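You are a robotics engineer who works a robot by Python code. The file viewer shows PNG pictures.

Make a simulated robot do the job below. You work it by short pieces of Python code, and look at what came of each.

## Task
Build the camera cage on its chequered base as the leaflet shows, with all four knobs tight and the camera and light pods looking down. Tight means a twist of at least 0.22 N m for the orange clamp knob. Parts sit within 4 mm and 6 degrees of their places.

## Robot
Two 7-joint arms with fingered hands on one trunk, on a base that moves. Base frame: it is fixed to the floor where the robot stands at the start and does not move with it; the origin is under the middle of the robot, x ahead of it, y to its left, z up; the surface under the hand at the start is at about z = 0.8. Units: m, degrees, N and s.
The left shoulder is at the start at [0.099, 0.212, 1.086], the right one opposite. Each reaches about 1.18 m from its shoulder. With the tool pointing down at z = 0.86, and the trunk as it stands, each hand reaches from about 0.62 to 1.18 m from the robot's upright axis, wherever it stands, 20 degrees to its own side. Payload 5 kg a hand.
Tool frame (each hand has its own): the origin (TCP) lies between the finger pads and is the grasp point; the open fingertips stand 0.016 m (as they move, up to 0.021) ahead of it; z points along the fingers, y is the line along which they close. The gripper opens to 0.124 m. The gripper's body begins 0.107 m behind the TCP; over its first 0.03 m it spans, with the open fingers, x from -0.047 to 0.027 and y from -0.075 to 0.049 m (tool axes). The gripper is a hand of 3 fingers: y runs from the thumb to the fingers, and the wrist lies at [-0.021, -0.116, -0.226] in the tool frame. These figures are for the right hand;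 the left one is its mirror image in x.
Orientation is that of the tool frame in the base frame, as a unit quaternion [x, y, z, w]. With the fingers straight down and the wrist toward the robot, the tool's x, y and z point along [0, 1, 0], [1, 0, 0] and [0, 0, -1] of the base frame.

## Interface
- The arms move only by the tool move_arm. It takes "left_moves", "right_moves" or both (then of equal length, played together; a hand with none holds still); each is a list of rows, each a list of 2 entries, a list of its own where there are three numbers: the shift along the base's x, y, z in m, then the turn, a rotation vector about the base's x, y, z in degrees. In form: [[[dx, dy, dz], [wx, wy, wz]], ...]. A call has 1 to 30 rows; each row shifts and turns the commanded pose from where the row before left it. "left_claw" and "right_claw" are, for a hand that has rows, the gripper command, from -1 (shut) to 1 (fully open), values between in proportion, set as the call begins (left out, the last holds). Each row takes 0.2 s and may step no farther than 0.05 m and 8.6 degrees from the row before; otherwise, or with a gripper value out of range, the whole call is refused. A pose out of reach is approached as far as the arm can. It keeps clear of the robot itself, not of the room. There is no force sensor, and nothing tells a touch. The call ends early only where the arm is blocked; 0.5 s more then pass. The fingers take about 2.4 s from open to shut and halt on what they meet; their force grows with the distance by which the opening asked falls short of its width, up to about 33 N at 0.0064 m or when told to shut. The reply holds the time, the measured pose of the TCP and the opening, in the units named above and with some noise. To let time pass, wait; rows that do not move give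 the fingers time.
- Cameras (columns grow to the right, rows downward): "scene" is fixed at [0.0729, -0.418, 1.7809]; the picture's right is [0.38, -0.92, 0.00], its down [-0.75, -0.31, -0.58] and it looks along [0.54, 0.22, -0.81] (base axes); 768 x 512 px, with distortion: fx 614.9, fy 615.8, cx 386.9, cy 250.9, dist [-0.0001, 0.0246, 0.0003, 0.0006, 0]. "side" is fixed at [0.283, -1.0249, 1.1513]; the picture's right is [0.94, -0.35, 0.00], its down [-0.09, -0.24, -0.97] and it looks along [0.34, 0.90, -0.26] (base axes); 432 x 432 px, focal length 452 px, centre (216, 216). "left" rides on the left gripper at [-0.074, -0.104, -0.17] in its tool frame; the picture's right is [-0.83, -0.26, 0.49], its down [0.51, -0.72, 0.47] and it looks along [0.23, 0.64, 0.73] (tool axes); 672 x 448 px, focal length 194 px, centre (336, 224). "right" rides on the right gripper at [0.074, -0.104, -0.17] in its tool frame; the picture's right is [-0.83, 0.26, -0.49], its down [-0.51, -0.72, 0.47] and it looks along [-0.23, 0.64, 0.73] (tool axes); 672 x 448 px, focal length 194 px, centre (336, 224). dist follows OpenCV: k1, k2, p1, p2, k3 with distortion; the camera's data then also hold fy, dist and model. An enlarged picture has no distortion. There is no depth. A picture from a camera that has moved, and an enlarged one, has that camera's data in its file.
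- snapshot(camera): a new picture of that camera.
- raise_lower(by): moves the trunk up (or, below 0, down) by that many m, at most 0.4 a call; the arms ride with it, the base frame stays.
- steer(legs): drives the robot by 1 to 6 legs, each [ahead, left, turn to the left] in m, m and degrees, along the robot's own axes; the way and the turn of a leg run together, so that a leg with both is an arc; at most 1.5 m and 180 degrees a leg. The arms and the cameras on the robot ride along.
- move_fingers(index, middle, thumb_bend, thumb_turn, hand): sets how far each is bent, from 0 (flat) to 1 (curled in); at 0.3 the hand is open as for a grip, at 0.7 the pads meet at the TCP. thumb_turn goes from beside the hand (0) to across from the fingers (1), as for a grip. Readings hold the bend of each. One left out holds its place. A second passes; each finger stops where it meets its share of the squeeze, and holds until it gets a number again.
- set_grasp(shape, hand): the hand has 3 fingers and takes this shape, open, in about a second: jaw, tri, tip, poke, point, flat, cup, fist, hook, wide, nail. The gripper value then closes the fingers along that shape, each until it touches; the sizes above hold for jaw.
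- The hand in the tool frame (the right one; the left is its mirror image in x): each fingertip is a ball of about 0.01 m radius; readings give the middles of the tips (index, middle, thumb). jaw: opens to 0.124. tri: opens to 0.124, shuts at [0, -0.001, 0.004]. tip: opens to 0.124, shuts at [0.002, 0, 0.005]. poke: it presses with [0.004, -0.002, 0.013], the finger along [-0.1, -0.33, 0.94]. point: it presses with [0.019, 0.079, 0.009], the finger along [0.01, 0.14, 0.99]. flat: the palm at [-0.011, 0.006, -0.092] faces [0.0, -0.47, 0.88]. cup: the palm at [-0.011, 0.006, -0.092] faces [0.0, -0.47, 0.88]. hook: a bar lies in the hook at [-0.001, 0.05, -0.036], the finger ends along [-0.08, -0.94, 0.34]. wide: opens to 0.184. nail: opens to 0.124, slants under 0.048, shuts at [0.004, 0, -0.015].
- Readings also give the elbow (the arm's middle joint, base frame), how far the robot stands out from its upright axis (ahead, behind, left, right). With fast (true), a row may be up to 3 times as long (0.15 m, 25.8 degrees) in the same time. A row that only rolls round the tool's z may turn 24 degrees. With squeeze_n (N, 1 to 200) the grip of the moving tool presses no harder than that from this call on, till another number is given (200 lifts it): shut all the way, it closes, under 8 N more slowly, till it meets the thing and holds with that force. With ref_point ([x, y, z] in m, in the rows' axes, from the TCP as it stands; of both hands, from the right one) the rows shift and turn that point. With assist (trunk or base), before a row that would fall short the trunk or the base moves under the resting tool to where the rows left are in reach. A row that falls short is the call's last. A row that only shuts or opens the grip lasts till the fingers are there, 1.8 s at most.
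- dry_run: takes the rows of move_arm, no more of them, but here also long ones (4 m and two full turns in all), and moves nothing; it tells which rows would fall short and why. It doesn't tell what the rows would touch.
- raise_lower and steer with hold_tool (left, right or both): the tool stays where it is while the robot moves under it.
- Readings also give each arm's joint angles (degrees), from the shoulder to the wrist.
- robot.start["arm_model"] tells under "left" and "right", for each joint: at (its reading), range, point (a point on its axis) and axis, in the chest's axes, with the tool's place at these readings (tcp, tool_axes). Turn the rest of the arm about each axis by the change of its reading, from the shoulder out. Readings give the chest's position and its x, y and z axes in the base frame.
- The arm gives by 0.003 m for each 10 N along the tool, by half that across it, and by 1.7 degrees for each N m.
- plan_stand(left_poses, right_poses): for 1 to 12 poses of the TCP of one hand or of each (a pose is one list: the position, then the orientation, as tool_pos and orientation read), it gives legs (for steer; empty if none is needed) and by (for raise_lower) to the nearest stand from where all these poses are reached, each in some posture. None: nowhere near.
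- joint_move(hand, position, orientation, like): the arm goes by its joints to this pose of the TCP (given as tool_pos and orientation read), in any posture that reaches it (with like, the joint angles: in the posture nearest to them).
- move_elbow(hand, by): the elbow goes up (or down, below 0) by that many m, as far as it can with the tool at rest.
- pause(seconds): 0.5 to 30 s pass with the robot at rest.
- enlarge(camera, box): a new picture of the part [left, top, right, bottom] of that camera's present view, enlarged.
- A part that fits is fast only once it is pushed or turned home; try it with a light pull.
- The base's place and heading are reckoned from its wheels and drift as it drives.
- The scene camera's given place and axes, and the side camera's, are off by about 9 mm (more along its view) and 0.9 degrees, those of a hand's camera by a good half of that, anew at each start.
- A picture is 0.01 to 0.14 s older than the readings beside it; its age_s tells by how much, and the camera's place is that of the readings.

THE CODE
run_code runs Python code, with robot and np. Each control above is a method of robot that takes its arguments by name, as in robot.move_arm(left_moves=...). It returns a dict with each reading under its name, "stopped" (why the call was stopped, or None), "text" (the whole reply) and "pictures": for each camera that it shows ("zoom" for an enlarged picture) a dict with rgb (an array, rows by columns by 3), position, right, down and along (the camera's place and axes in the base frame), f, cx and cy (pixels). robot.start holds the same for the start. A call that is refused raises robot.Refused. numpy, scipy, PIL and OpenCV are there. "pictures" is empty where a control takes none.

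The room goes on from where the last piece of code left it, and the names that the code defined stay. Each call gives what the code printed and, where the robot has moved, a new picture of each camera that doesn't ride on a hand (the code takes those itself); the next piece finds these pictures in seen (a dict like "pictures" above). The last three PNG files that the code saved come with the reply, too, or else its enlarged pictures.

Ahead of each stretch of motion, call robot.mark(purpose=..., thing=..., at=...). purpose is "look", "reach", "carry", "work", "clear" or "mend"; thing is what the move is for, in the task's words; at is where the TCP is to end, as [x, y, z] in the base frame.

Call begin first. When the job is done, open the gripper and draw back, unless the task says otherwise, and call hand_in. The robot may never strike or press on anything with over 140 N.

Request:
begin()

```text
The code runs in /workdir/runs/start0.
t: 0.0
left_tool_pos: [0.8445, 0.0469, 1.1076]
left_orientation: [0.707, 0.708, 0.0, 0.0]
left_grip_width: 0.1236
left_shape: jaw
left_bend: [0.3, 0.3, 0.3, 0.97]
left_fingertips: [[-0.0091, 0.0709, 0.0037], [0.0163, 0.0721, 0.005], [-0.0005, -0.0717, 0.0018]]
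left_joint angles: [112.5, 14.8, -35.8, 92.0, 36.0, -115.2, 39.3]
left_elbow: [0.5599, 0.3157, 1.0042]
right_tool_pos: [0.609, -0.5693, 1.0968]
right_orientation: [0.708, 0.707, 0.0, -0.001]
right_grip_width: 0.1235
right_shape: jaw
right_bend: [0.3, 0.3, 0.3, 0.97]
right_fingertips: [[0.0093, 0.0709, 0.0034], [-0.0164, 0.0718, 0.0051], [0.0005, -0.0726, 0.0015]]
right_joint angles: [36.2, 88.0, 32.4, 108.9, 86.9, -86.1, 17.8]
right_elbow: [0.1278, -0.6899, 1.091]
trunk travel left (down, up): [-0.275, 0.288]
robot x, y, heading: [0.0016, 0.0003, -0.1]
stands out: [0.94, 0.297, 0.403, 0.764]
chest position: [0.0833, -0.0005, 1.0967]
chest axes: [[0.8074, 0.0, -0.59], [0.0, 1.0, 0.0], [0.59, 0.0, 0.8074]]
at 0 s; pictures: scene, side
```

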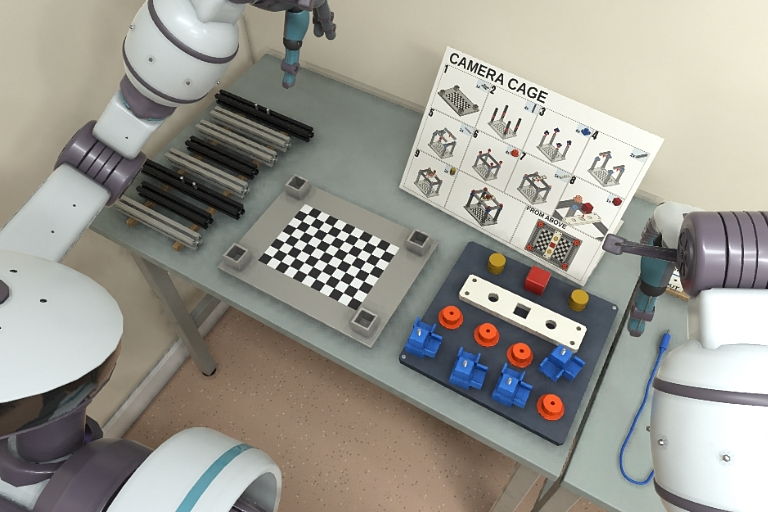

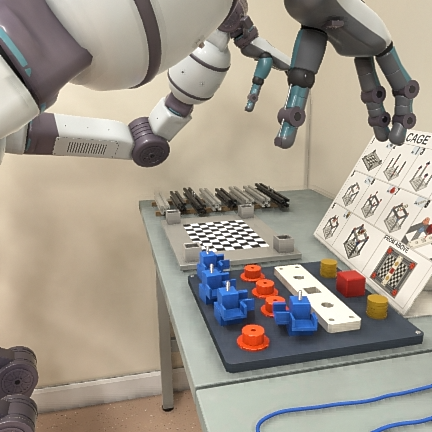

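```python
from PIL import Image
import cv2
def save(p,name,scale=1):
    im=Image.fromarray(p['rgb'] if isinstance(p,dict) else p)
    if scale!=1: im=im.resize((int(im.width*scale),int(im.height*scale)),Image.LANCZOS)
    im.save(name)
r=robot.enlarge(camera='scene',box=[390,35,670,290])
z=r['pictures']['zoom']; print(z['rgb'].shape,{k:v for k,v in z.items() if k!='rgb'})
save(z,'a.png')
print(r['text'])
print({k:v for k,v in robot.start.items() if k!='pictures'})
```

```text
(512, 768, 3) {'position': array([ 0.0729, -0.418 ,  1.7809]), 'right': array([ 0.3815, -0.9244,  0.    ]), 'down': array([-0.7509, -0.3099, -0.5832]), 'along': array([ 0.5391,  0.2225, -0.8124]), 'f': 1236.5, 'cx': 96.8, 'cy': 433.3, 'age_s': 0.092}
2.01 times; it has an f, cx and cy of its own
{'stopped': None, 'text': 't: 0.0\nleft_tool_pos: [0.8445, 0.0469, 1.1076]\nleft_orientation: [0.707, 0.708, 0.0, 0.0]\nleft_grip_width: 0.1236\nleft_shape: jaw\nleft_bend: [0.3, 0.3, 0.3, 0.97]\nleft_fingertips: [[-0.0091, 0.0709, 0.0037], [0.0163, 0.0721, 0.005], [-0.0005, -0.0717, 0.0018]]\nleft_joint angles: [112.5, 14.8, -35.8, 92.0, 36.0, -115.2, 39.3]\nleft_elbow: [0.5599, 0.3157, 1.0042]\nright_tool_pos: [0.609, -0.5693, 1.0968]\nright_orientation: [0.708, 0.707, 0.0, -0.001]\nright_grip_width: 0.1235\nright_shape: jaw\nright_bend: [0.3, 0.3, 0.3, 0.97]\nright_fingertips: [[0.0093, 0.0709, 0.0034], [-0.0164, 0.0718, 0.0051], [0.0005, -0.0726, 0.0015]]\nright_joint angles: [36.2, 88.0, 32.4, 108.9, 86.9, -86.1, 17.8]\nright_elbow: [0.1278, -0.6899, 1.091]\ntrunk travel left (down, up): [-0.275, 0.288]\nrobot x, y, heading: [0.0016, 0.0003, -0.1]\nstands out: [0.94, 0.297, 0.403, 0.764]\nchest position: [0.0833, -0.0005, 1.0967]\nchest axes: [[0.8074, 0.0, -0.59], [0.0, 1.0, 0.0], [0.59, 0.0, 0.8074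]]', 't': 0.0, 'left_tool_pos': [0.8445, 0.0469, 1.1076], 'left_orientation': [0.707, 0.708, 0.0, 0.0], 'left_grip_width': 0.1236, 'left_shape': 'jaw', 'left_bend': [0.3, 0.3, 0.3, 0.97], 'left_fingertips': [[-0.0091, 0.0709, 0.0037], [0.0163, 0.0721, 0.005], [-0.0005, -0.0717, 0.0018]], 'left_joint angles': [112.5, 14.8, -35.8, 92.0, 36.0, -115.2, 39.3], 'left_elbow': [0.5599, 0.3157, 1.0042], 'right_tool_pos': [0.609, -0.5693, 1.0968], 'right_orientation': [0.708, 0.707, 0.0, -0.001], 'right_grip_width': 0.1235, 'right_shape': 'jaw', 'right_bend': [0.3, 0.3, 0.3, 0.97], 'right_fingertips': [[0.0093, 0.0709, 0.0034], [-0.0164, 0.0718, 0.0051], [0.0005, -0.0726, 0.0015]], 'right_joint angles': [36.2, 88.0, 32.4, 108.9, 86.9, -86.1, 17.8], 'right_elbow': [0.1278, -0.6899, 1.091], 'trunk travel left (down, up)': [-0.275, 0.288], 'robot x, y, heading': [0.0016, 0.0003, -0.1], 'stands out': [0.94, 0.297, 0.403, 0.764], 'chest position': [0.0833, -0.0005, 1.0967], 'chest axes': [[0.8074, 0.0, -0.59], [0.0, 1.0, 0.0], [0.59, 0.0, 0.8074]], 'arm_model': {'left': {'at': [112.55, 14.84, -35.76, 92.01, 35.96, -115.17, 39.32], 'range': [[-66.0, 170.0], [-23.0, 147.0], [-147.0, 147.0], [2.0, 144.0], [-164.0, 164.0], [-115.0, 115.0], [-172.0, 172.0]], 'point': [[0.02, 0.1279, 0.0], [0.02, 0.2117, 0.0], [0.1481, 0.2485, 0.0532], [0.4409, 0.314, 0.2063], [0.4439, 0.2414, 0.3327], [0.3826, 0.0692, 0.571], [0.4352, 0.0692, 0.555]], 'axis': [[0.0, -1.0, 0.0], [-0.3834, 0.0, 0.9236], [-0.8928, -0.2561, -0.3707], [0.4161, -0.7844, -0.4601], [0.204, 0.5735, -0.7934], [-0.1836, -0.7736, -0.6065], [-0.9571, -0.0001, 0.2898]], 'slides': [False, False, False, False, False, False, False], 'tcp': [0.6091, 0.0478, 0.4572], 'tool_axes': [[-0.0001, 1.0, 0.0], [0.8074, 0.0001, 0.5899], [0.5899, 0.0, -0.8074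]]}, 'right': {'at': [36.17, 87.98, 32.37, 108.86, 86.94, -86.14, 17.82], 'range': [[-66.0, 170.0], [-23.0, 147.0], [-147.0, 147.0], [2.0, 144.0], [-164.0, 164.0], [-115.0, 115.0], [-172.0, 172.0]], 'point': [[0.02, -0.128, 0.0], [0.02, -0.2117, 0.0], [0.023, -0.3552, -0.0041], [0.0431, -0.6905, 0.0198], [0.0961, -0.6816, 0.1553], [0.1981, -0.59, 0.4225], [0.2507, -0.59, 0.4066]], 'axis': [[0.0, -1.0, 0.0], [-0.8072, 0.0, -0.5902], [0.0209, -0.9994, -0.0285], [-0.9304, -0.0299, 0.3654], [0.3396, 0.3051, 0.8897], [0.0882, -0.9521, 0.2929], [0.9572, -0.0004, -0.2895]], 'slides': [False, False, False, False, False, False, False], 'tcp': [0.4246, -0.5687, 0.3088], 'tool_axes': [[0.0004, 1.0, 0.0001], [0.8073, -0.0004, 0.5902], [0.5902, -0.0001, -0.8073]]}}}
at 0 s; pictures: a.png
```

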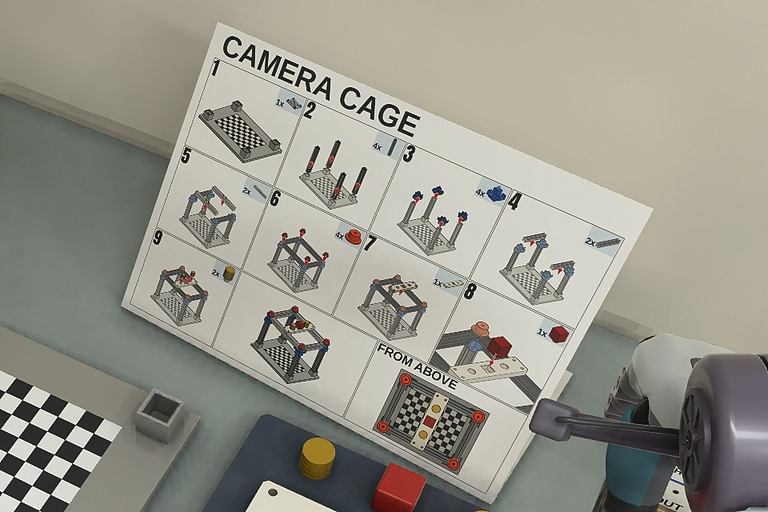

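```python
def zoom(cam,box,name=None,scale=1):
    r=robot.enlarge(camera=cam,box=[float(b) for b in box]); z=r['pictures']['zoom']
    if name: save(z,name,scale)
    return z
z1=zoom('scene',[425,60,553,145],'a.png',1.5)
z2=zoom('scene',[530,95,658,180],'b.png',1.5)
z3=zoom('scene',[405,115,533,200],'c.png',1.5)
```

```text
at 0 s; pictures: a.png, b.png, c.png
```

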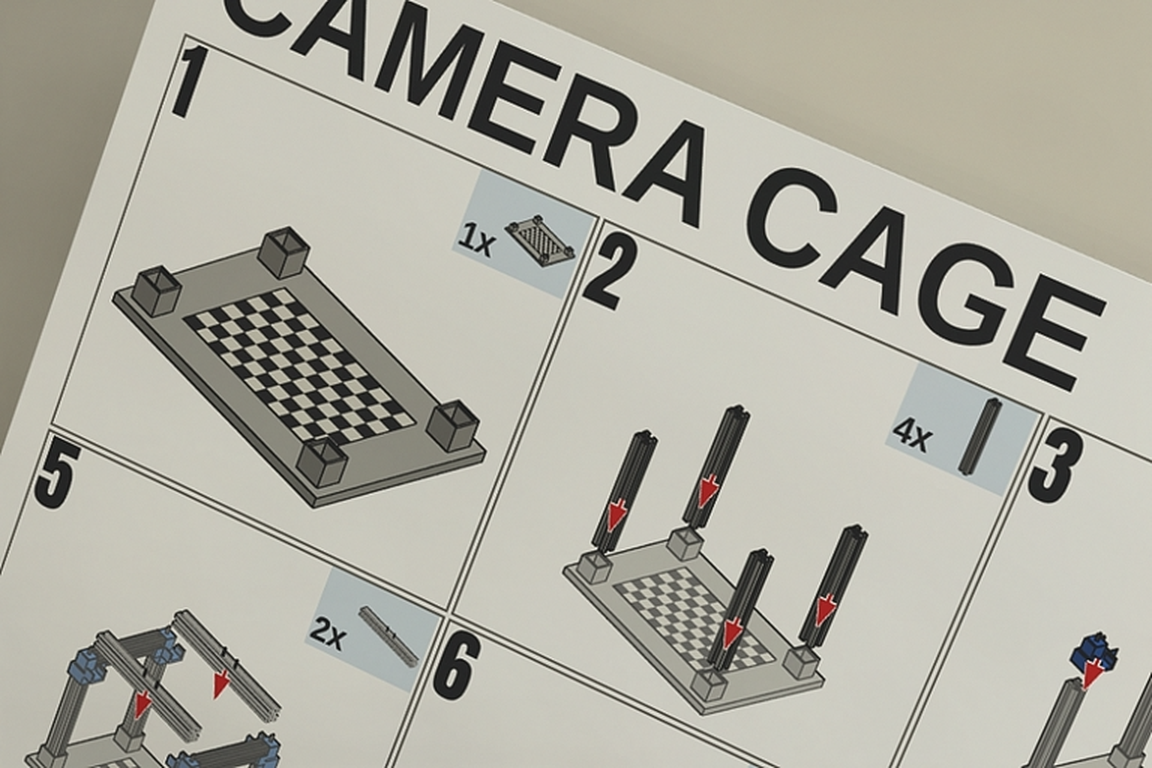

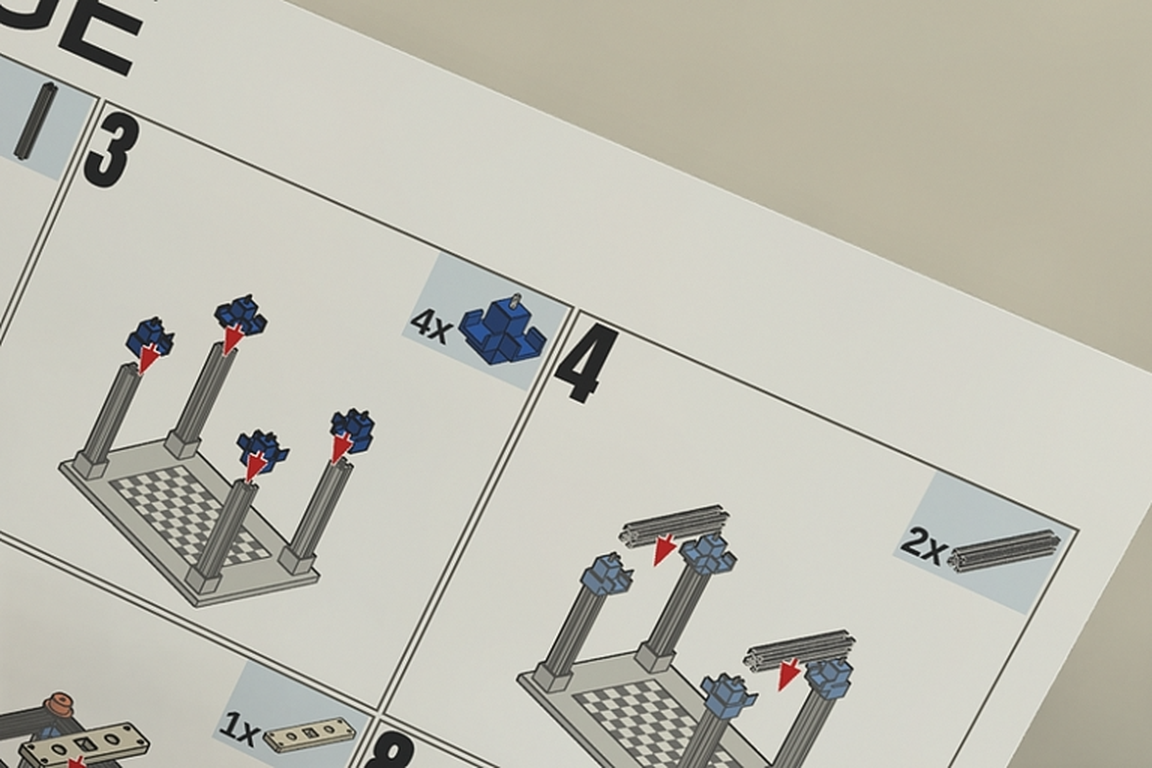

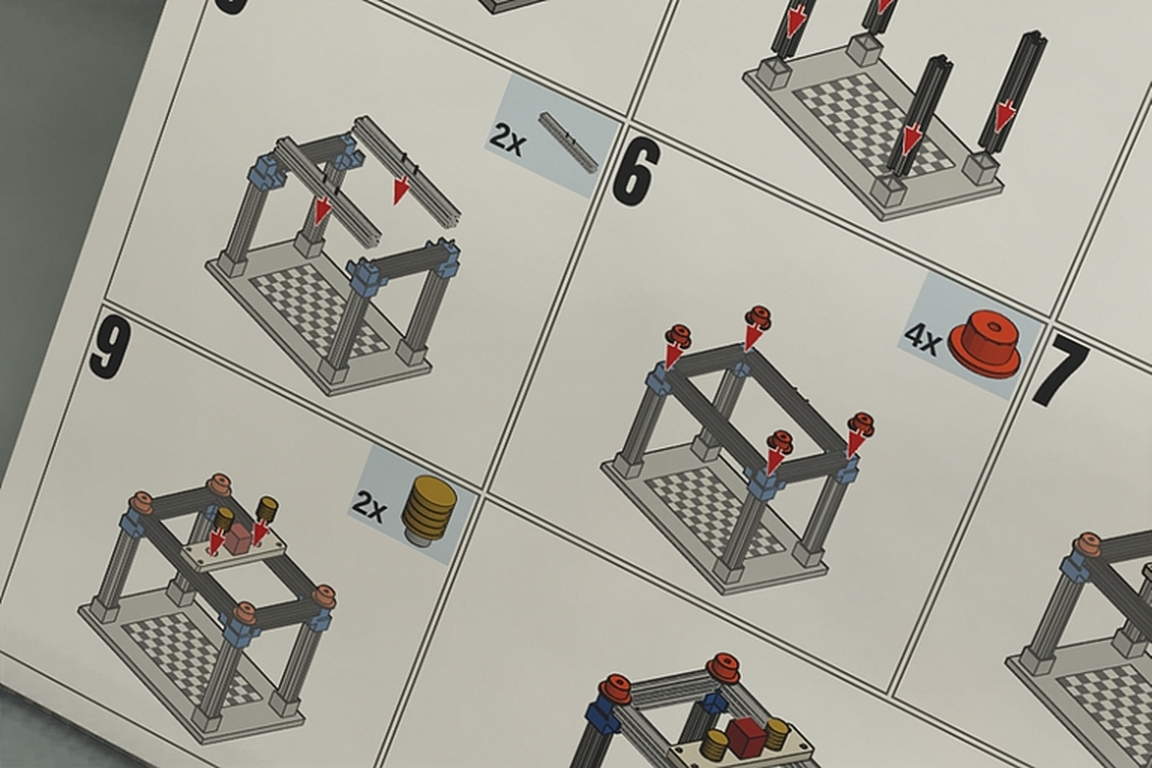

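```python
z1=zoom('scene',[505,150,633,235],'a.png',1.5)
z2=zoom('scene',[490,195,618,280],'b.png',1.5)
z3=zoom('scene',[400,150,528,235],'c.png',1.5)
```

```text
at 0 s; pictures: a.png, b.png, c.png
```

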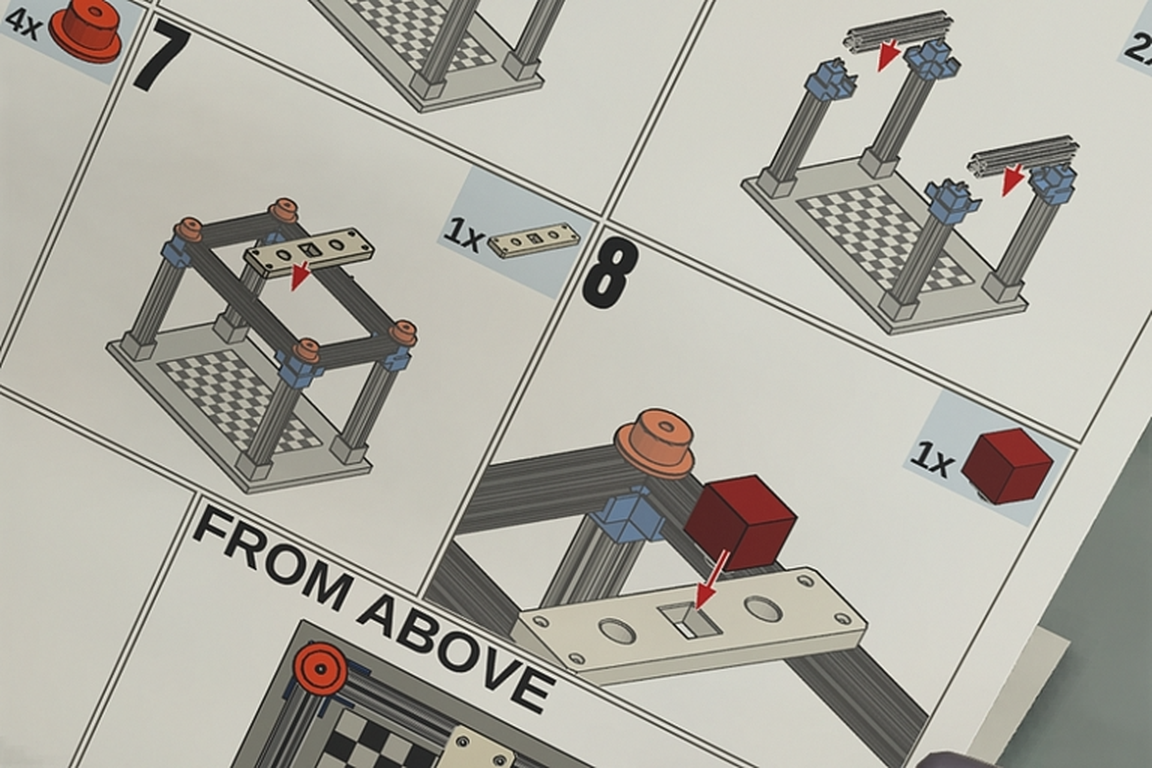

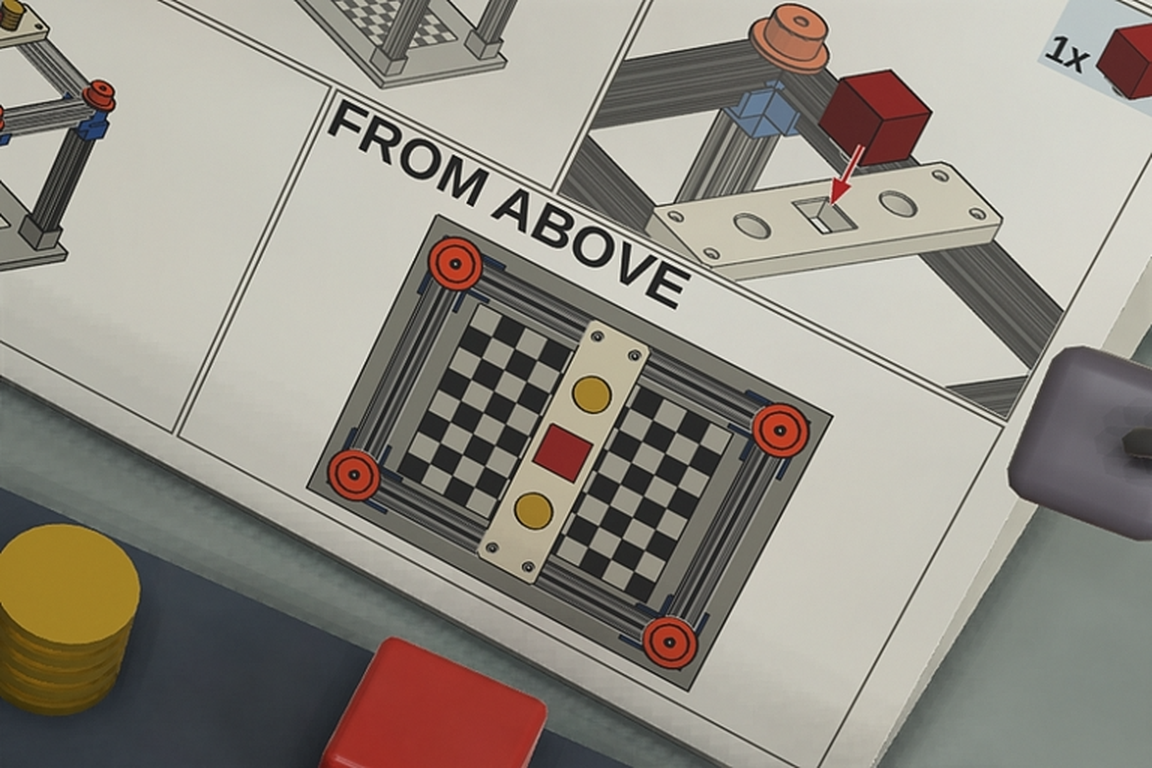

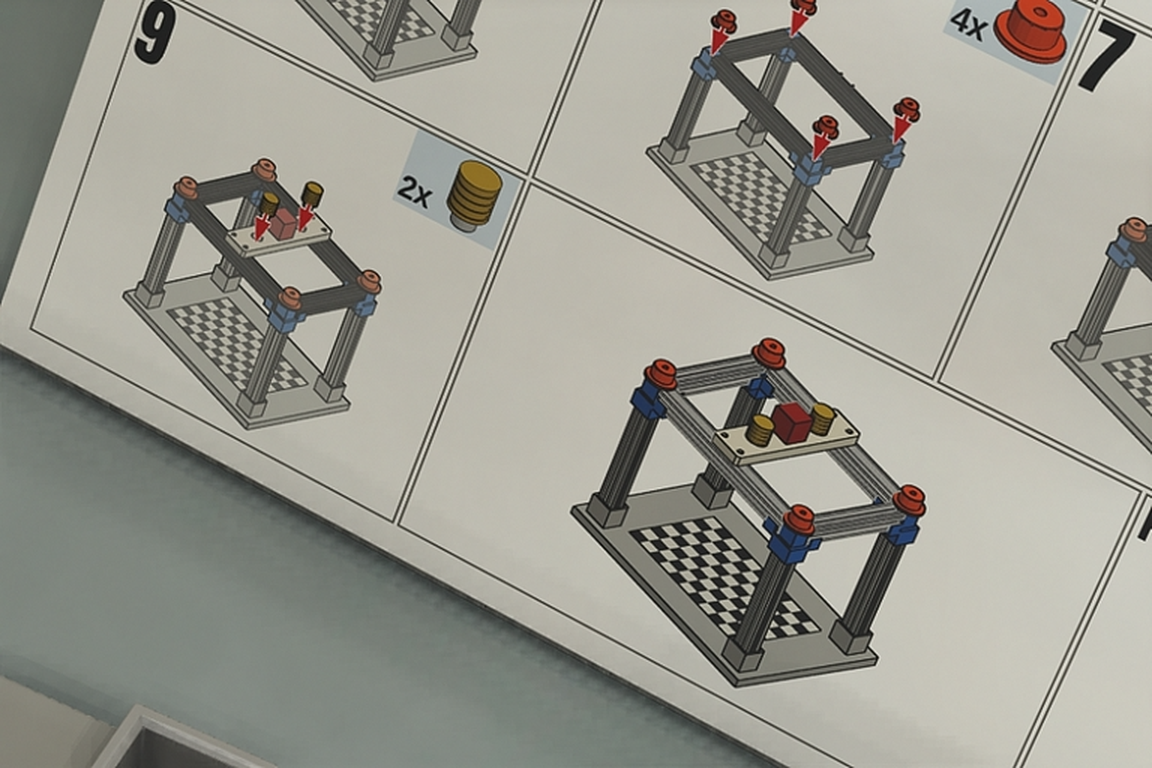

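```python
z1=zoom('scene',[100,80,340,260],'a.png',1.5)
z2=zoom('scene',[390,235,630,450],'b.png',1.5)
z3=zoom('scene',[210,165,450,355],'c.png',1.5)
```

```text
at 0 s; pictures: a.png, b.png, c.png
```

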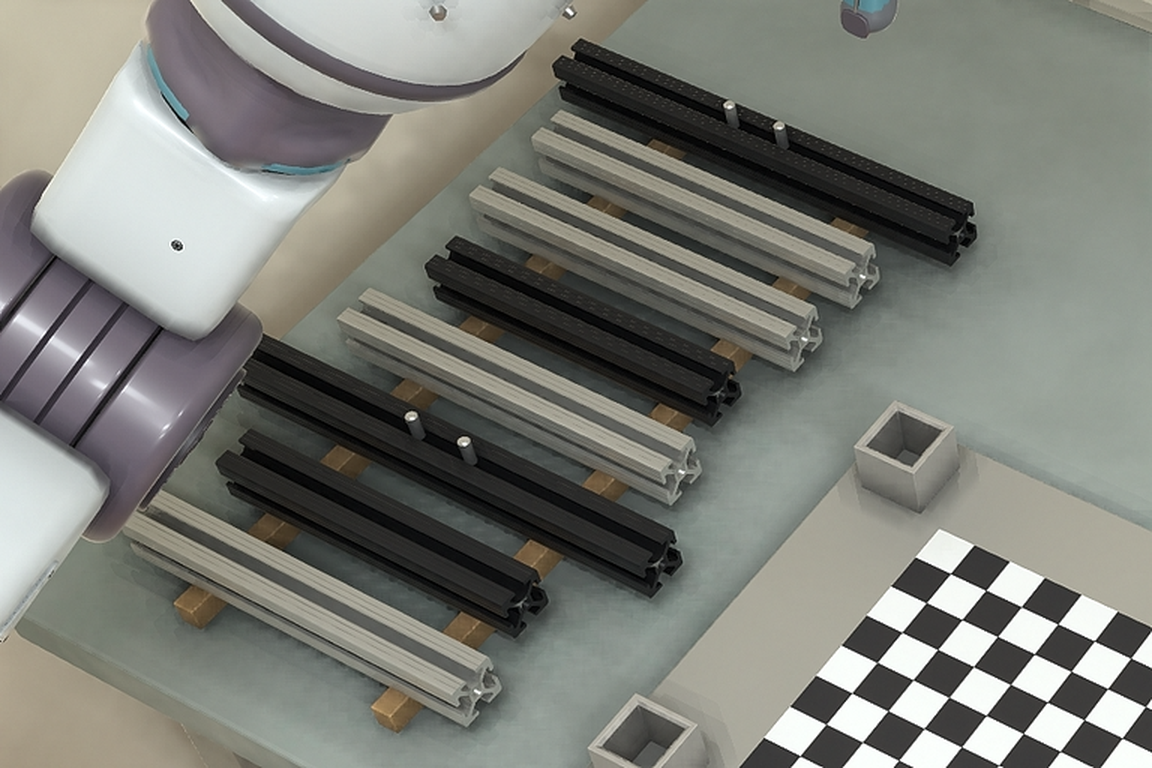

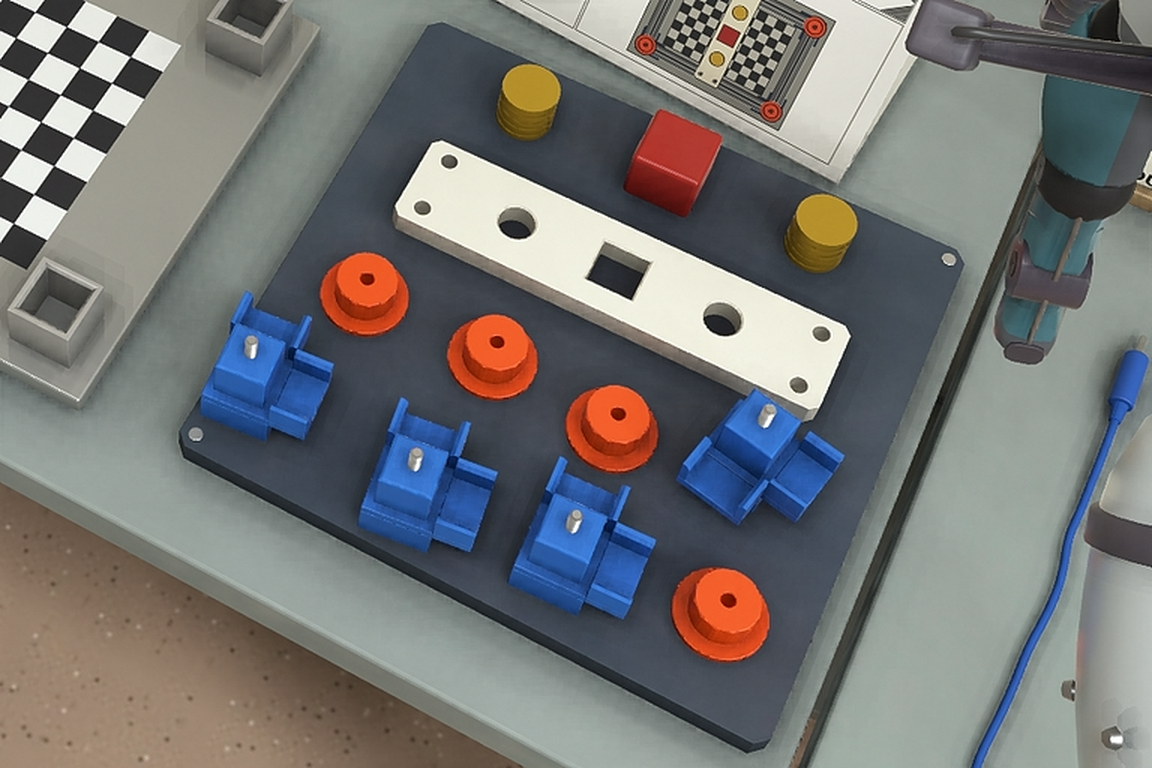

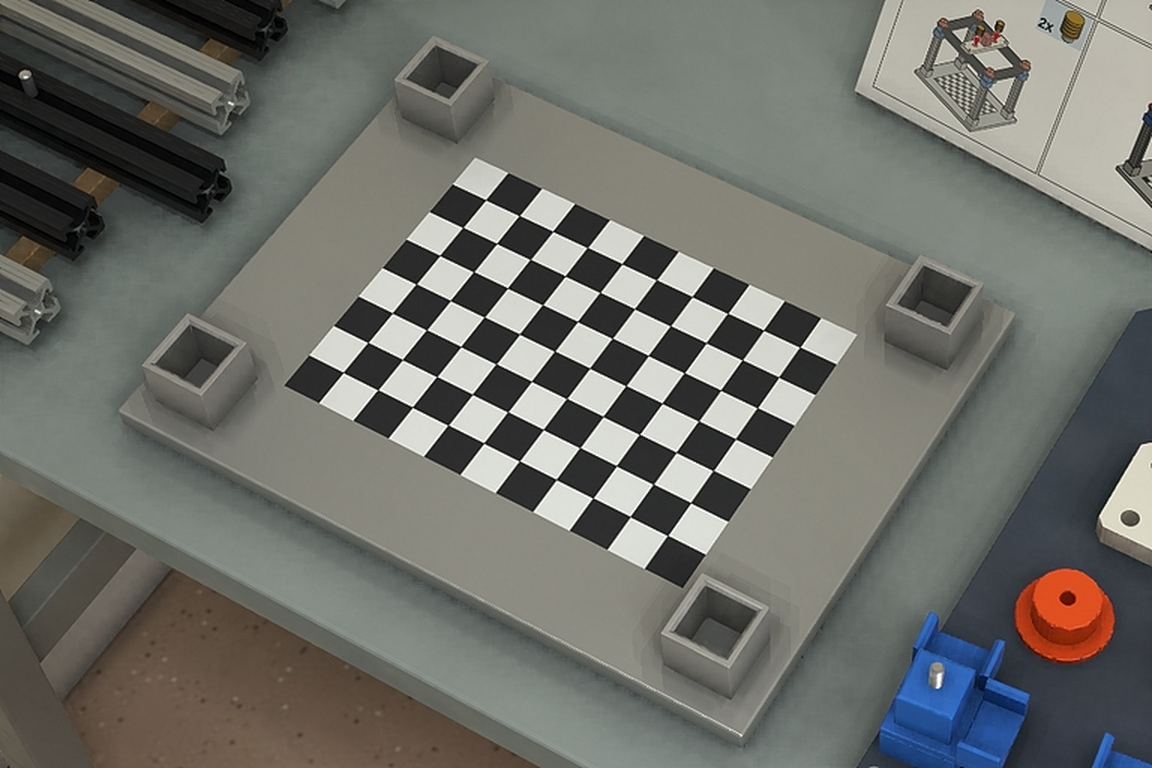

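```python
rl=robot.snapshot(camera='left'); rr=robot.snapshot(camera='right')
L0=rl['pictures']['left']; R0=rr['pictures']['right']
save(L0,'a.png',1.7); save(R0,'b.png',1.7)
print({k:v for k,v in L0.items() if k!='rgb'})
z=zoom('side',[140,160,432,400],'c.png',2)
print({k:v for k,v in robot.start['pictures']['scene'].items() if k!='rgb'})
print({k:v for k,v in robot.start['pictures']['side'].items() if k!='rgb'})
```

```text
{'position': array([ 0.7402, -0.0262,  1.2783]), 'right': array([-0.2623, -0.8294, -0.4932]), 'down': array([-0.7219,  0.5077, -0.4702]), 'along': array([ 0.6403,  0.2327, -0.7319]), 'f': 193.6, 'cx': 336.0, 'cy': 224.0, 'age_s': 0.053}
{'position': array([ 0.0729, -0.418 ,  1.7809]), 'right': array([ 0.3815, -0.9244,  0.    ]), 'down': array([-0.7509, -0.3099, -0.5832]), 'along': array([ 0.5391,  0.2225, -0.8124]), 'f': 614.9, 'cx': 386.9, 'cy': 250.9, 'fy': 615.8, 'dist': array([-0.0001,  0.0246,  0.0003,  0.0006,  0.    ]), 'model': 'radial', 'age_s': 0.092}
{'position': array([ 0.283 , -1.0249,  1.1513]), 'right': array([ 0.9372, -0.3488,  0.    ]), 'down': array([-0.0911, -0.2449, -0.9653]), 'along': array([ 0.3367,  0.9047, -0.2613]), 'f': 451.9, 'cx': 216.0, 'cy': 216.0, 'age_s': 0.121}
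at 0 s; pictures: a.png, b.png, c.png
```

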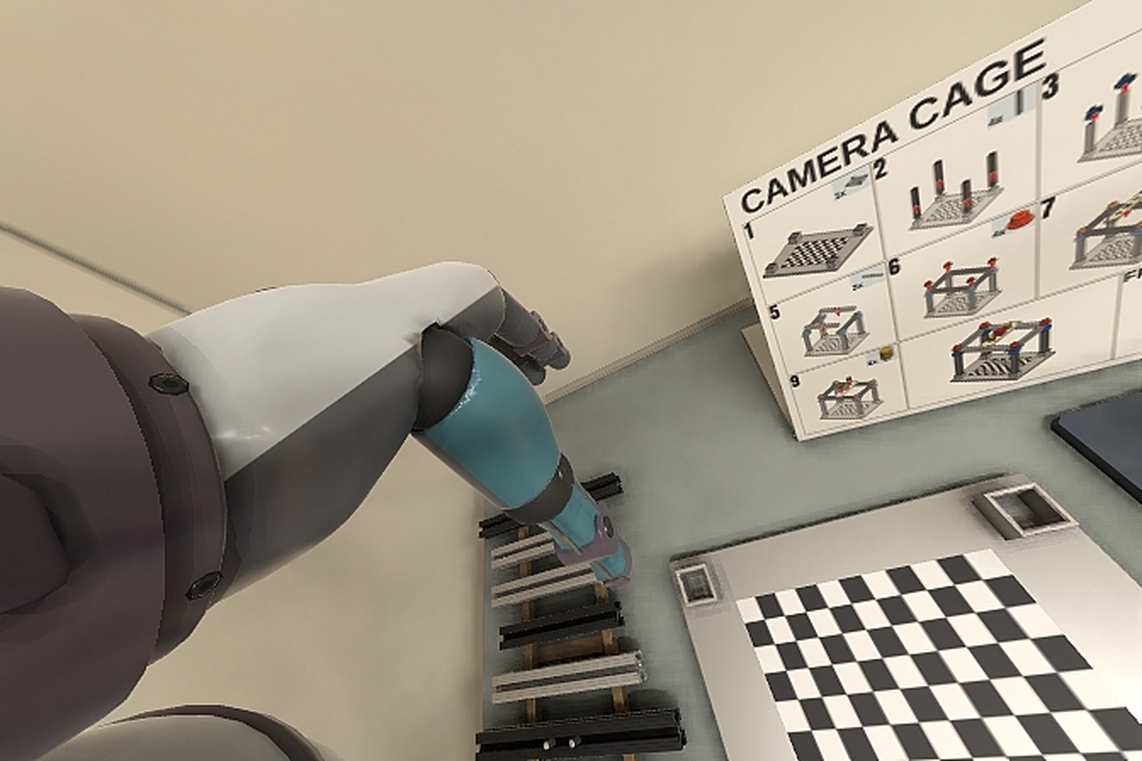

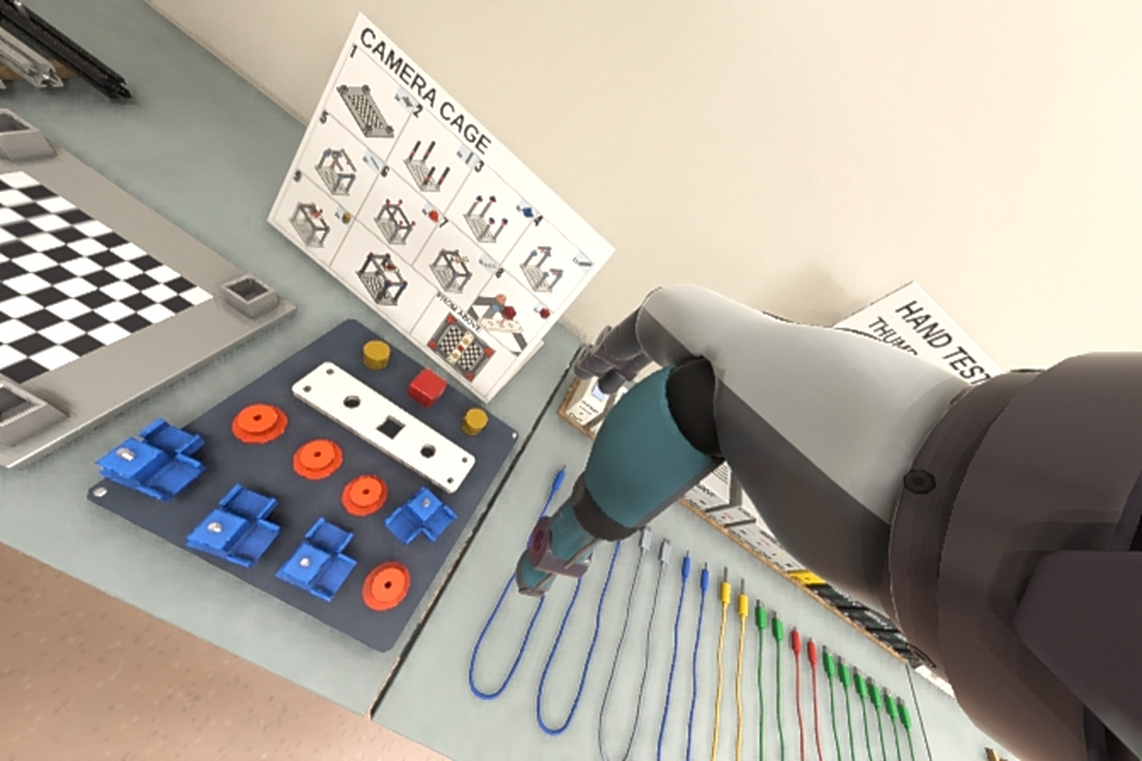

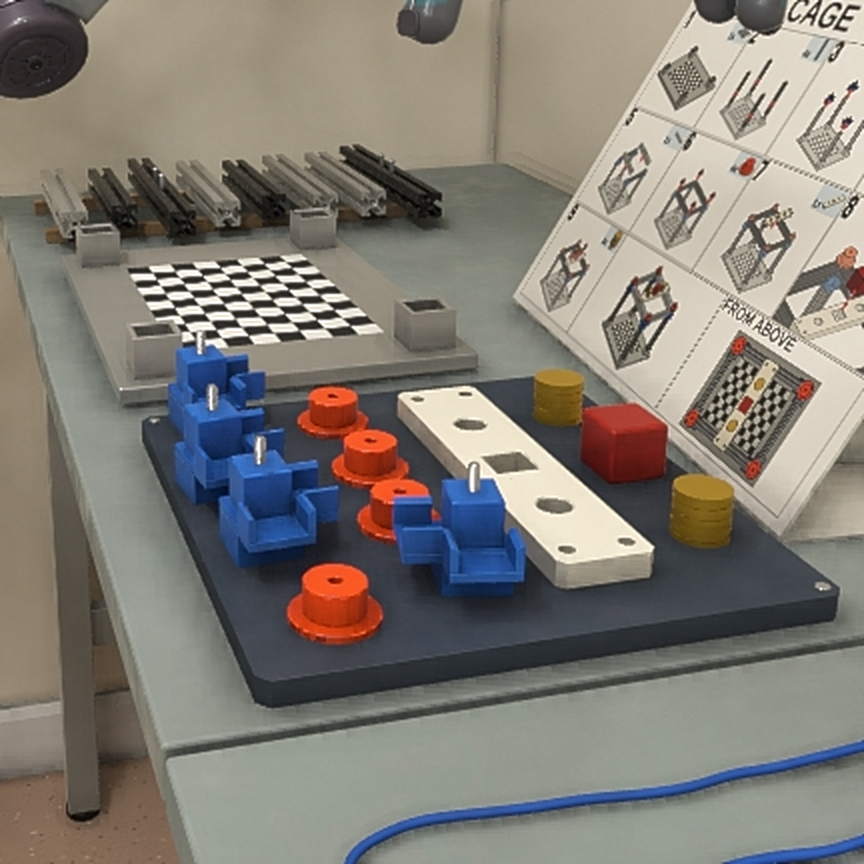

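```python
import os,pickle
from scipy.spatial.transform import Rotation as Rot
from scipy.optimize import least_squares
np.set_printoptions(precision=4,suppress=True,linewidth=160)
zs=zoom('scene',[245,195,415,315]); 
zd=zoom('side',[175,200,275,270]); 
zl=zoom('left',[420,300,672,448]); 
zr=zoom('right',[0,80,190,260]);
for n,z in [('s',zs),('d',zd),('l',zl),('r',zr)]:
    g=cv2.cvtColor(z['rgb'],cv2.COLOR_RGB2GRAY)
    ok,c=cv2.findChessboardCornersSB(g,(10,7),flags=cv2.CALIB_CB_ACCURACY|cv2.CALIB_CB_EXHAUSTIVE)
    print(n,z['rgb'].shape,z['f'],z['cx'],z['cy'],ok)
    z['cb']=c.reshape(-1,2) if ok else None
    if ok: print(z['cb'][[0,9,60,69]])
save(zd,'a.png',2); save(zl,'b.png',1.5); save(zr,'c.png',1.5)
```

```text
s (512, 768, 3) 2627.3 627.2 238.5 True
[[288.6252  82.8792]
 [620.363  238.4247]
 [138.1777 265.1005]
 [480.7964 437.2773]]
d (432, 432, 3) 1952.1 177.1 133.9 True
[[132.3585 274.2122]
 [ 70.9966 177.6008]
 [359.7034 255.343 ]
 [265.3563 161.6128]]
l (448, 672, 3) 516.4 -224.0 -149.3 False
r (448, 672, 3) 482.0 836.3 358.4 False
at 0 s; pictures: a.png, b.png, c.png
```

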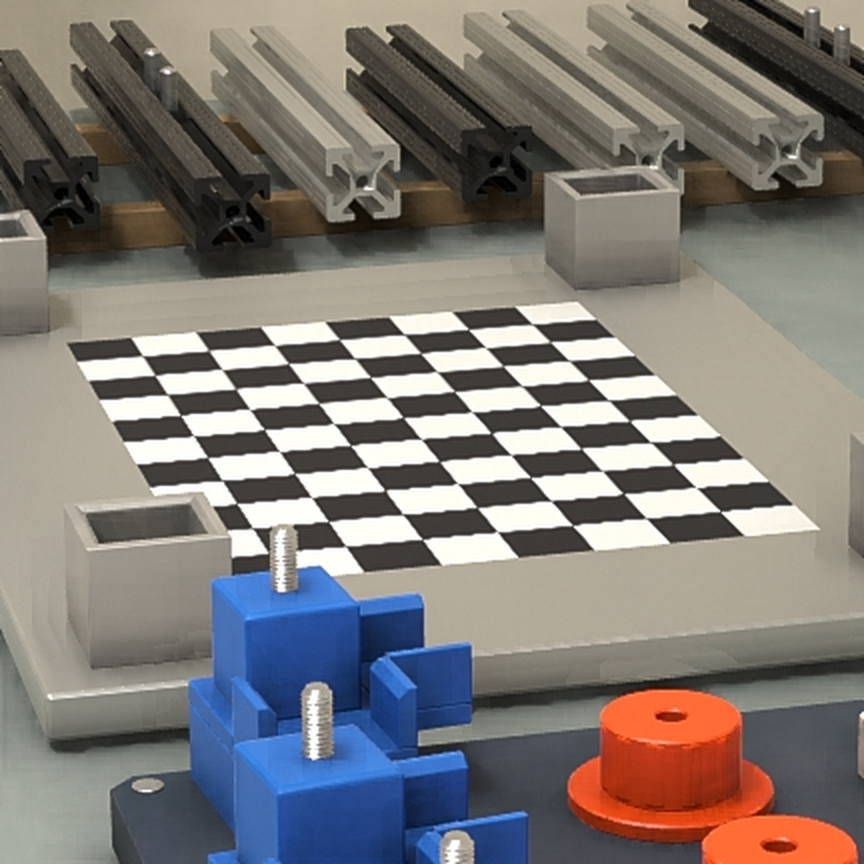

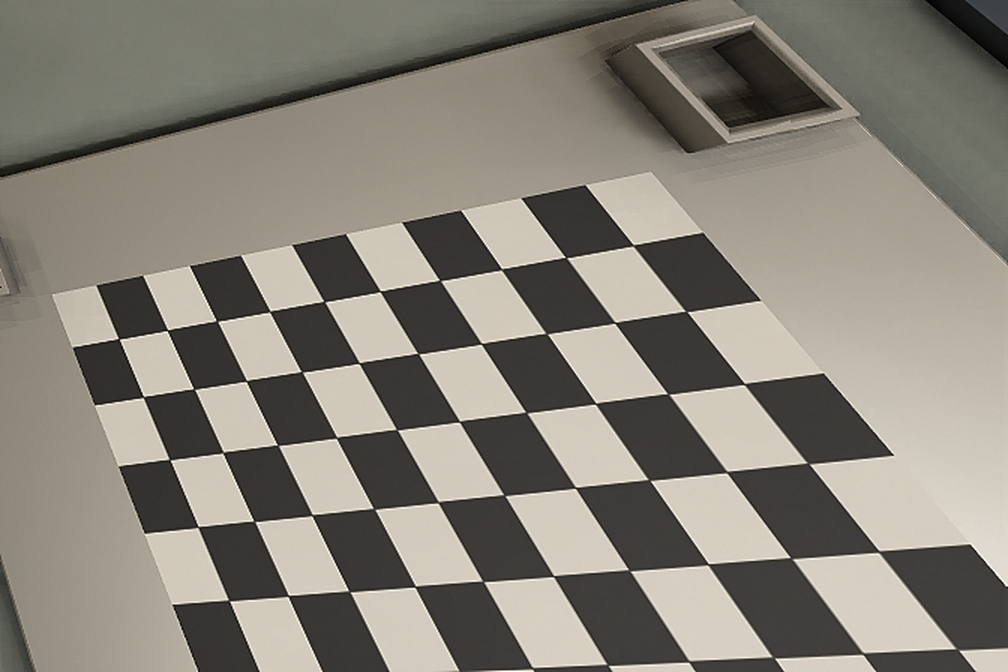

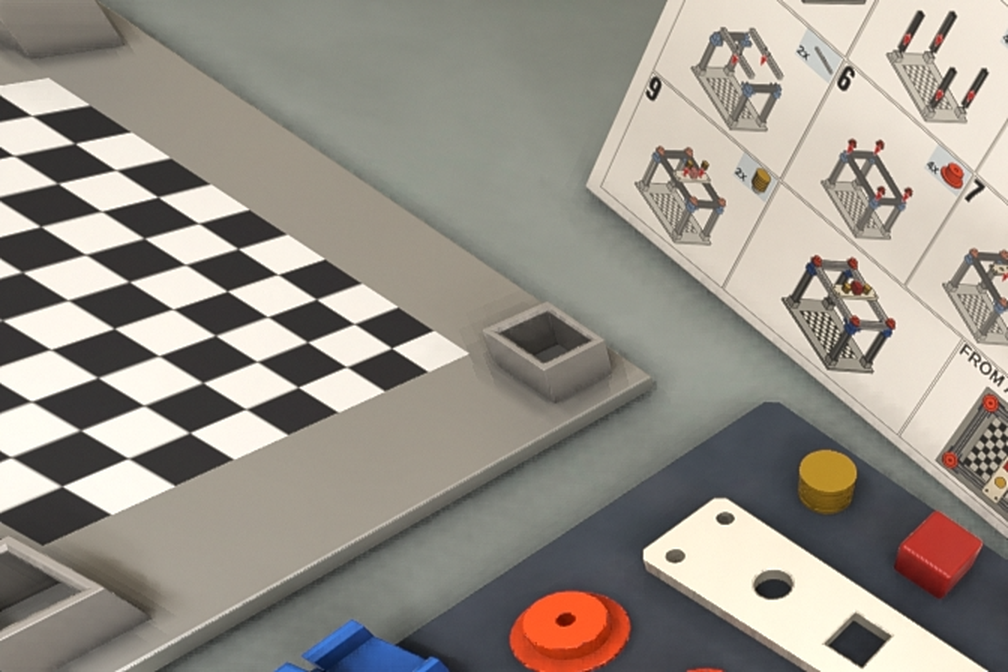

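```python
lib='''
import numpy as np, cv2
from PIL import Image, ImageDraw
from scipy.spatial.transform import Rotation as Rot
from scipy.optimize import least_squares
CORR={k:np.zeros(6) for k in ['scene','side','left','right']}  # rotvec, shift in camera axes
def campose(p,corr=None):
    R=np.array([p['right'],p['down'],p['along']],float).T
    U,_,Vt=np.linalg.svd(R); R=U@Vt
    c=CORR[p['cam']] if corr is None else corr
    return R@Rot.from_rotvec(c[:3]).as_matrix(), np.array(p['position'],float)+R@c[3:6]
def proj(p,P,corr=None):
    R,t=campose(p,corr); Q=(np.asarray(P,float)-t)@R
    x=Q[...,0]/Q[...,2]; y=Q[...,1]/Q[...,2]
    if 'dist' in p:
        k1,k2,p1,p2,k3=p['dist']; r2=x*x+y*y; s=1+k1*r2+k2*r2*r2+k3*r2**3
        x,y=x*s+2*p1*x*y+p2*(r2+2*x*x), y*s+p1*(r2+2*y*y)+2*p2*x*y
    return np.stack([p['f']*x+p['cx']-.5,p.get('fy',p['f'])*y+p['cy']-.5],-1)
def ray(p,uv,corr=None):
    R,t=campose(p,corr); uv=np.asarray(uv,float)
    d=np.stack([(uv[...,0]+.5-p['cx'])/p['f'],(uv[...,1]+.5-p['cy'])/p.get('fy',p['f']),np.ones(uv.shape[:-1])],-1)@R.T
    return t,d/np.linalg.norm(d,axis=-1,keepdims=True)
def onz(p,uv,z,corr=None):
    t,d=ray(p,uv,corr); s=(z-t[2])/d[...,2]; return t+d*s[...,None] if np.ndim(s) else t+d*s
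def tri(obs):
    A=np.zeros((3,3)); b=np.zeros(3)
    for p,uv in obs:
        t,d=ray(p,uv); M=np.eye(3)-np.outer(d,d); A+=M; b+=M@t
    X=np.linalg.solve(A,b)
    return X,[float(np.linalg.norm(np.cross(X-ray(p,uv)[0],ray(p,uv)[1]))) for p,uv in obs]
'''
open('lib.py','w').write(lib); exec(lib)
def zoom(cam,box,name=None,scale=1):
    r=robot.enlarge(camera=cam,box=[float(b) for b in box]); z=r['pictures']['zoom']; z['cam']=cam
    if name: save(z,name,scale)
    return z
zs['cam']='scene'; zd['cam']='side'; zl['cam']='left'; zr['cam']='right'; L0['cam']='left'; R0['cam']='right'
# grid indices
def grid(a,b,bp):
    x,y,z,yaw,s=bp[:5]; c,sn=np.cos(yaw),np.sin(yaw)
    a=np.asarray(a)*s; b=np.asarray(b)*s
    return np.stack([x+c*a-sn*b,y+sn*a+c*b,z+0*a],-1)
A,B=np.meshgrid(np.arange(7)-3.,np.arange(10)-4.5,indexing='ij')
zs['ab']=np.stack([-A.ravel(),-B.ravel()],1)
zd['ab']=np.stack([A.ravel(),B.ravel()],1)
for k in [0,9,60,69]:
    j=69-k
    print(tri([(zs,zs['cb'][k]),(zd,zd['cb'][j])]))
```

```text
(array([0.7303, 0.0241, 0.8249]), [0.00062943542100665, 0.0006294354210065942])
(array([ 0.7081, -0.1534,  0.8237]), [0.0011097216601783759, 0.0011097216601784188])
(array([0.6122, 0.04  , 0.8228]), [0.0002037798627277732, 0.00020377986272796948])
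(array([ 0.5887, -0.1382,  0.8232]), [0.0004009643127443491, 0.00040096431274454745])
at 0 s; pictures: none, as the robot has not moved
```

```python
bp=np.array([0.66,-0.057,0.8235,np.radians(-7.3),0.02])
AB=np.stack([A.ravel(),B.ravel()],1)
def findcb(p,bp,corr=None,win=None,it=2,maxd=6):
    g=cv2.cvtColor(p['rgb'],cv2.COLOR_RGB2GRAY).astype(np.float32)
    H,W=g.shape
    c=CORR[p['cam']].copy() if corr is None else corr.copy()
    P=grid(AB[:,0],AB[:,1],bp)
    for _ in range(it):
        uv=proj(p,P,c); out=[];idx=[]
        for k in range(70):
            u=uv[k]
            d=min(np.linalg.norm(proj(p,grid(AB[k,0]+da,AB[k,1]+db,bp),c)-u) for da,db in [(1,0),(0,1),(1,1),(1,-1)])
            w=int(max(2,min(9,d*0.3)))
            if not(w+3<u[0]<W-w-4 and w+3<u[1]<H-w-4): continue
            # quadrant contrast test
            q=proj(p,grid(AB[k,0]+np.array([.35,-.35,.35,-.35]),AB[k,1]+np.array([.35,-.35,-.35,.35]),bp),c)
            if (q[:,0]<0).any() or (q[:,0]>W-1).any() or (q[:,1]<0).any() or (q[:,1]>H-1).any(): continue
            v=g[np.round(q[:,1]).astype(int),np.round(q[:,0]).astype(int)]
            con=abs(v[0]+v[1]-v[2]-v[3])/2
            if con<60 or abs(v[0]-v[1])>.25*con or abs(v[2]-v[3])>.25*con: continue
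            s=cv2.cornerSubPix(g,u.astype(np.float32).reshape(1,1,2).copy(),(w,w),(-1,-1),(3,40,1e-3)).ravel()
            if np.linalg.norm(s-u)<max(maxd,w): out.append(s); idx.append(k)
        out=np.array(out); idx=np.array(idx,int)
        if len(idx)<6: break
        c0=c.copy()
        c=least_squares(lambda c:np.r_[(proj(p,P[idx],c)-out).ravel(),(c-c0)*10],c,loss='soft_l1',f_scale=.5).x
    if len(idx)>=6:
        e=np.linalg.norm(proj(p,P[idx],c)-out,axis=1); m=e<max(0.6,3*np.median(e))
        p['cb']=out[m]; p['ab']=AB[idx[m]]
        return c,int(m.sum()),float(np.sqrt((e[m]**2).mean()))
    p['cb']=None
    return c,0,0
def initc(p,pts):
    pts=np.array(pts,float); P=grid(pts[:,0],pts[:,1],bp)
    return least_squares(lambda c:np.r_[(proj(p,P,c)-pts[:,2:]).ravel(),c*30],np.zeros(6)).x
cl=initc(zl,[(3,-4.5,634/1.5,244/1.5),(3,4.5,80,340/1.5),(-1,-4.5,879/1.5,551/1.5),(-1,4.5,231/1.5,400)])
cr=initc(zr,[(4,5.5,49/1.5,52),(4,-5.5,312,236),(-3,-5.5,118/1.5,515/1.5),(-3,-4.5,62/1.5,487/1.5)])
print(cl,cr)
print(findcb(zl,bp,cl),findcb(zr,bp,cr))
cams=['scene','side','left','right']; pics=[zs,zd,zl,zr]
sig={'scene':(np.radians(.9)/1.5,.009/1.5),'side':(np.radians(.9)/1.5,.009/1.5),'left':(np.radians(.5)/1.5,.005/1.5),'right':(np.radians(.5)/1.5,.005/1.5)}
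def res(x):
    b=np.r_[x[:4],.02]; r=[]
    for i,(cn,p) in enumerate(zip(cams,pics)):
        c=x[4+6*i:10+6*i]
        r.append((proj(p,grid(p['ab'][:,0],p['ab'][:,1],b),c)-p['cb']).ravel()/.3)
        r.append(c[:3]/sig[cn][0]); r.append(c[3:]/sig[cn][1])
    return np.concatenate(r)
s=least_squares(res,np.r_[bp[:4],np.zeros(24)],loss='soft_l1')
x=s.x; print(x[:3],np.degrees(x[3]))
cov=np.linalg.inv(s.jac.T@s.jac); print(np.sqrt(np.diag(cov))[:4])
bp=np.r_[x[:4],.02]
for i,cn in enumerate(cams):
    CORR[cn]=x[4+6*i:10+6*i].copy(); p=pics[i]
    print(cn,np.degrees(CORR[cn][:3]),CORR[cn][3:],np.sqrt(((proj(p,grid(p['ab'][:,0],p['ab'][:,1],bp))-p['cb'])**2).mean()))
```

```text
[-0.0022 -0.0086  0.0157 -0.0083 -0.0042 -0.001 ] [-0.0094  0.0085 -0.0001  0.007  -0.0126 -0.0136]
(array([ 0.0044, -0.0095,  0.0085, -0.0089,  0.0001, -0.0024]), 50, 0.21628471898202095) (array([-0.0052,  0.007 ,  0.0024,  0.0053, -0.0099, -0.0106]), 36, 0.15814497709353081)
[ 0.6562 -0.0603  0.813 ] -7.164673610148043
[0.0034 0.0028 0.0028 0.004 ]
scene [-0.5039 -0.063  -0.1895] [ 0.0039 -0.0013  0.0002] 0.1417784175437225
side [-0.4175 -0.2393  0.9019] [ 0.0024  0.0033 -0.0017] 0.30896655955858326
left [ 0.1592 -0.5584  0.3712] [-0.0005  0.0062  0.0024] 0.1551605628152872
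right [-0.2327  0.3125  0.0583] [ 0.0024 -0.0009 -0.0035] 0.11288949738415315
at 0 s; pictures: none, as the robot has not moved
```

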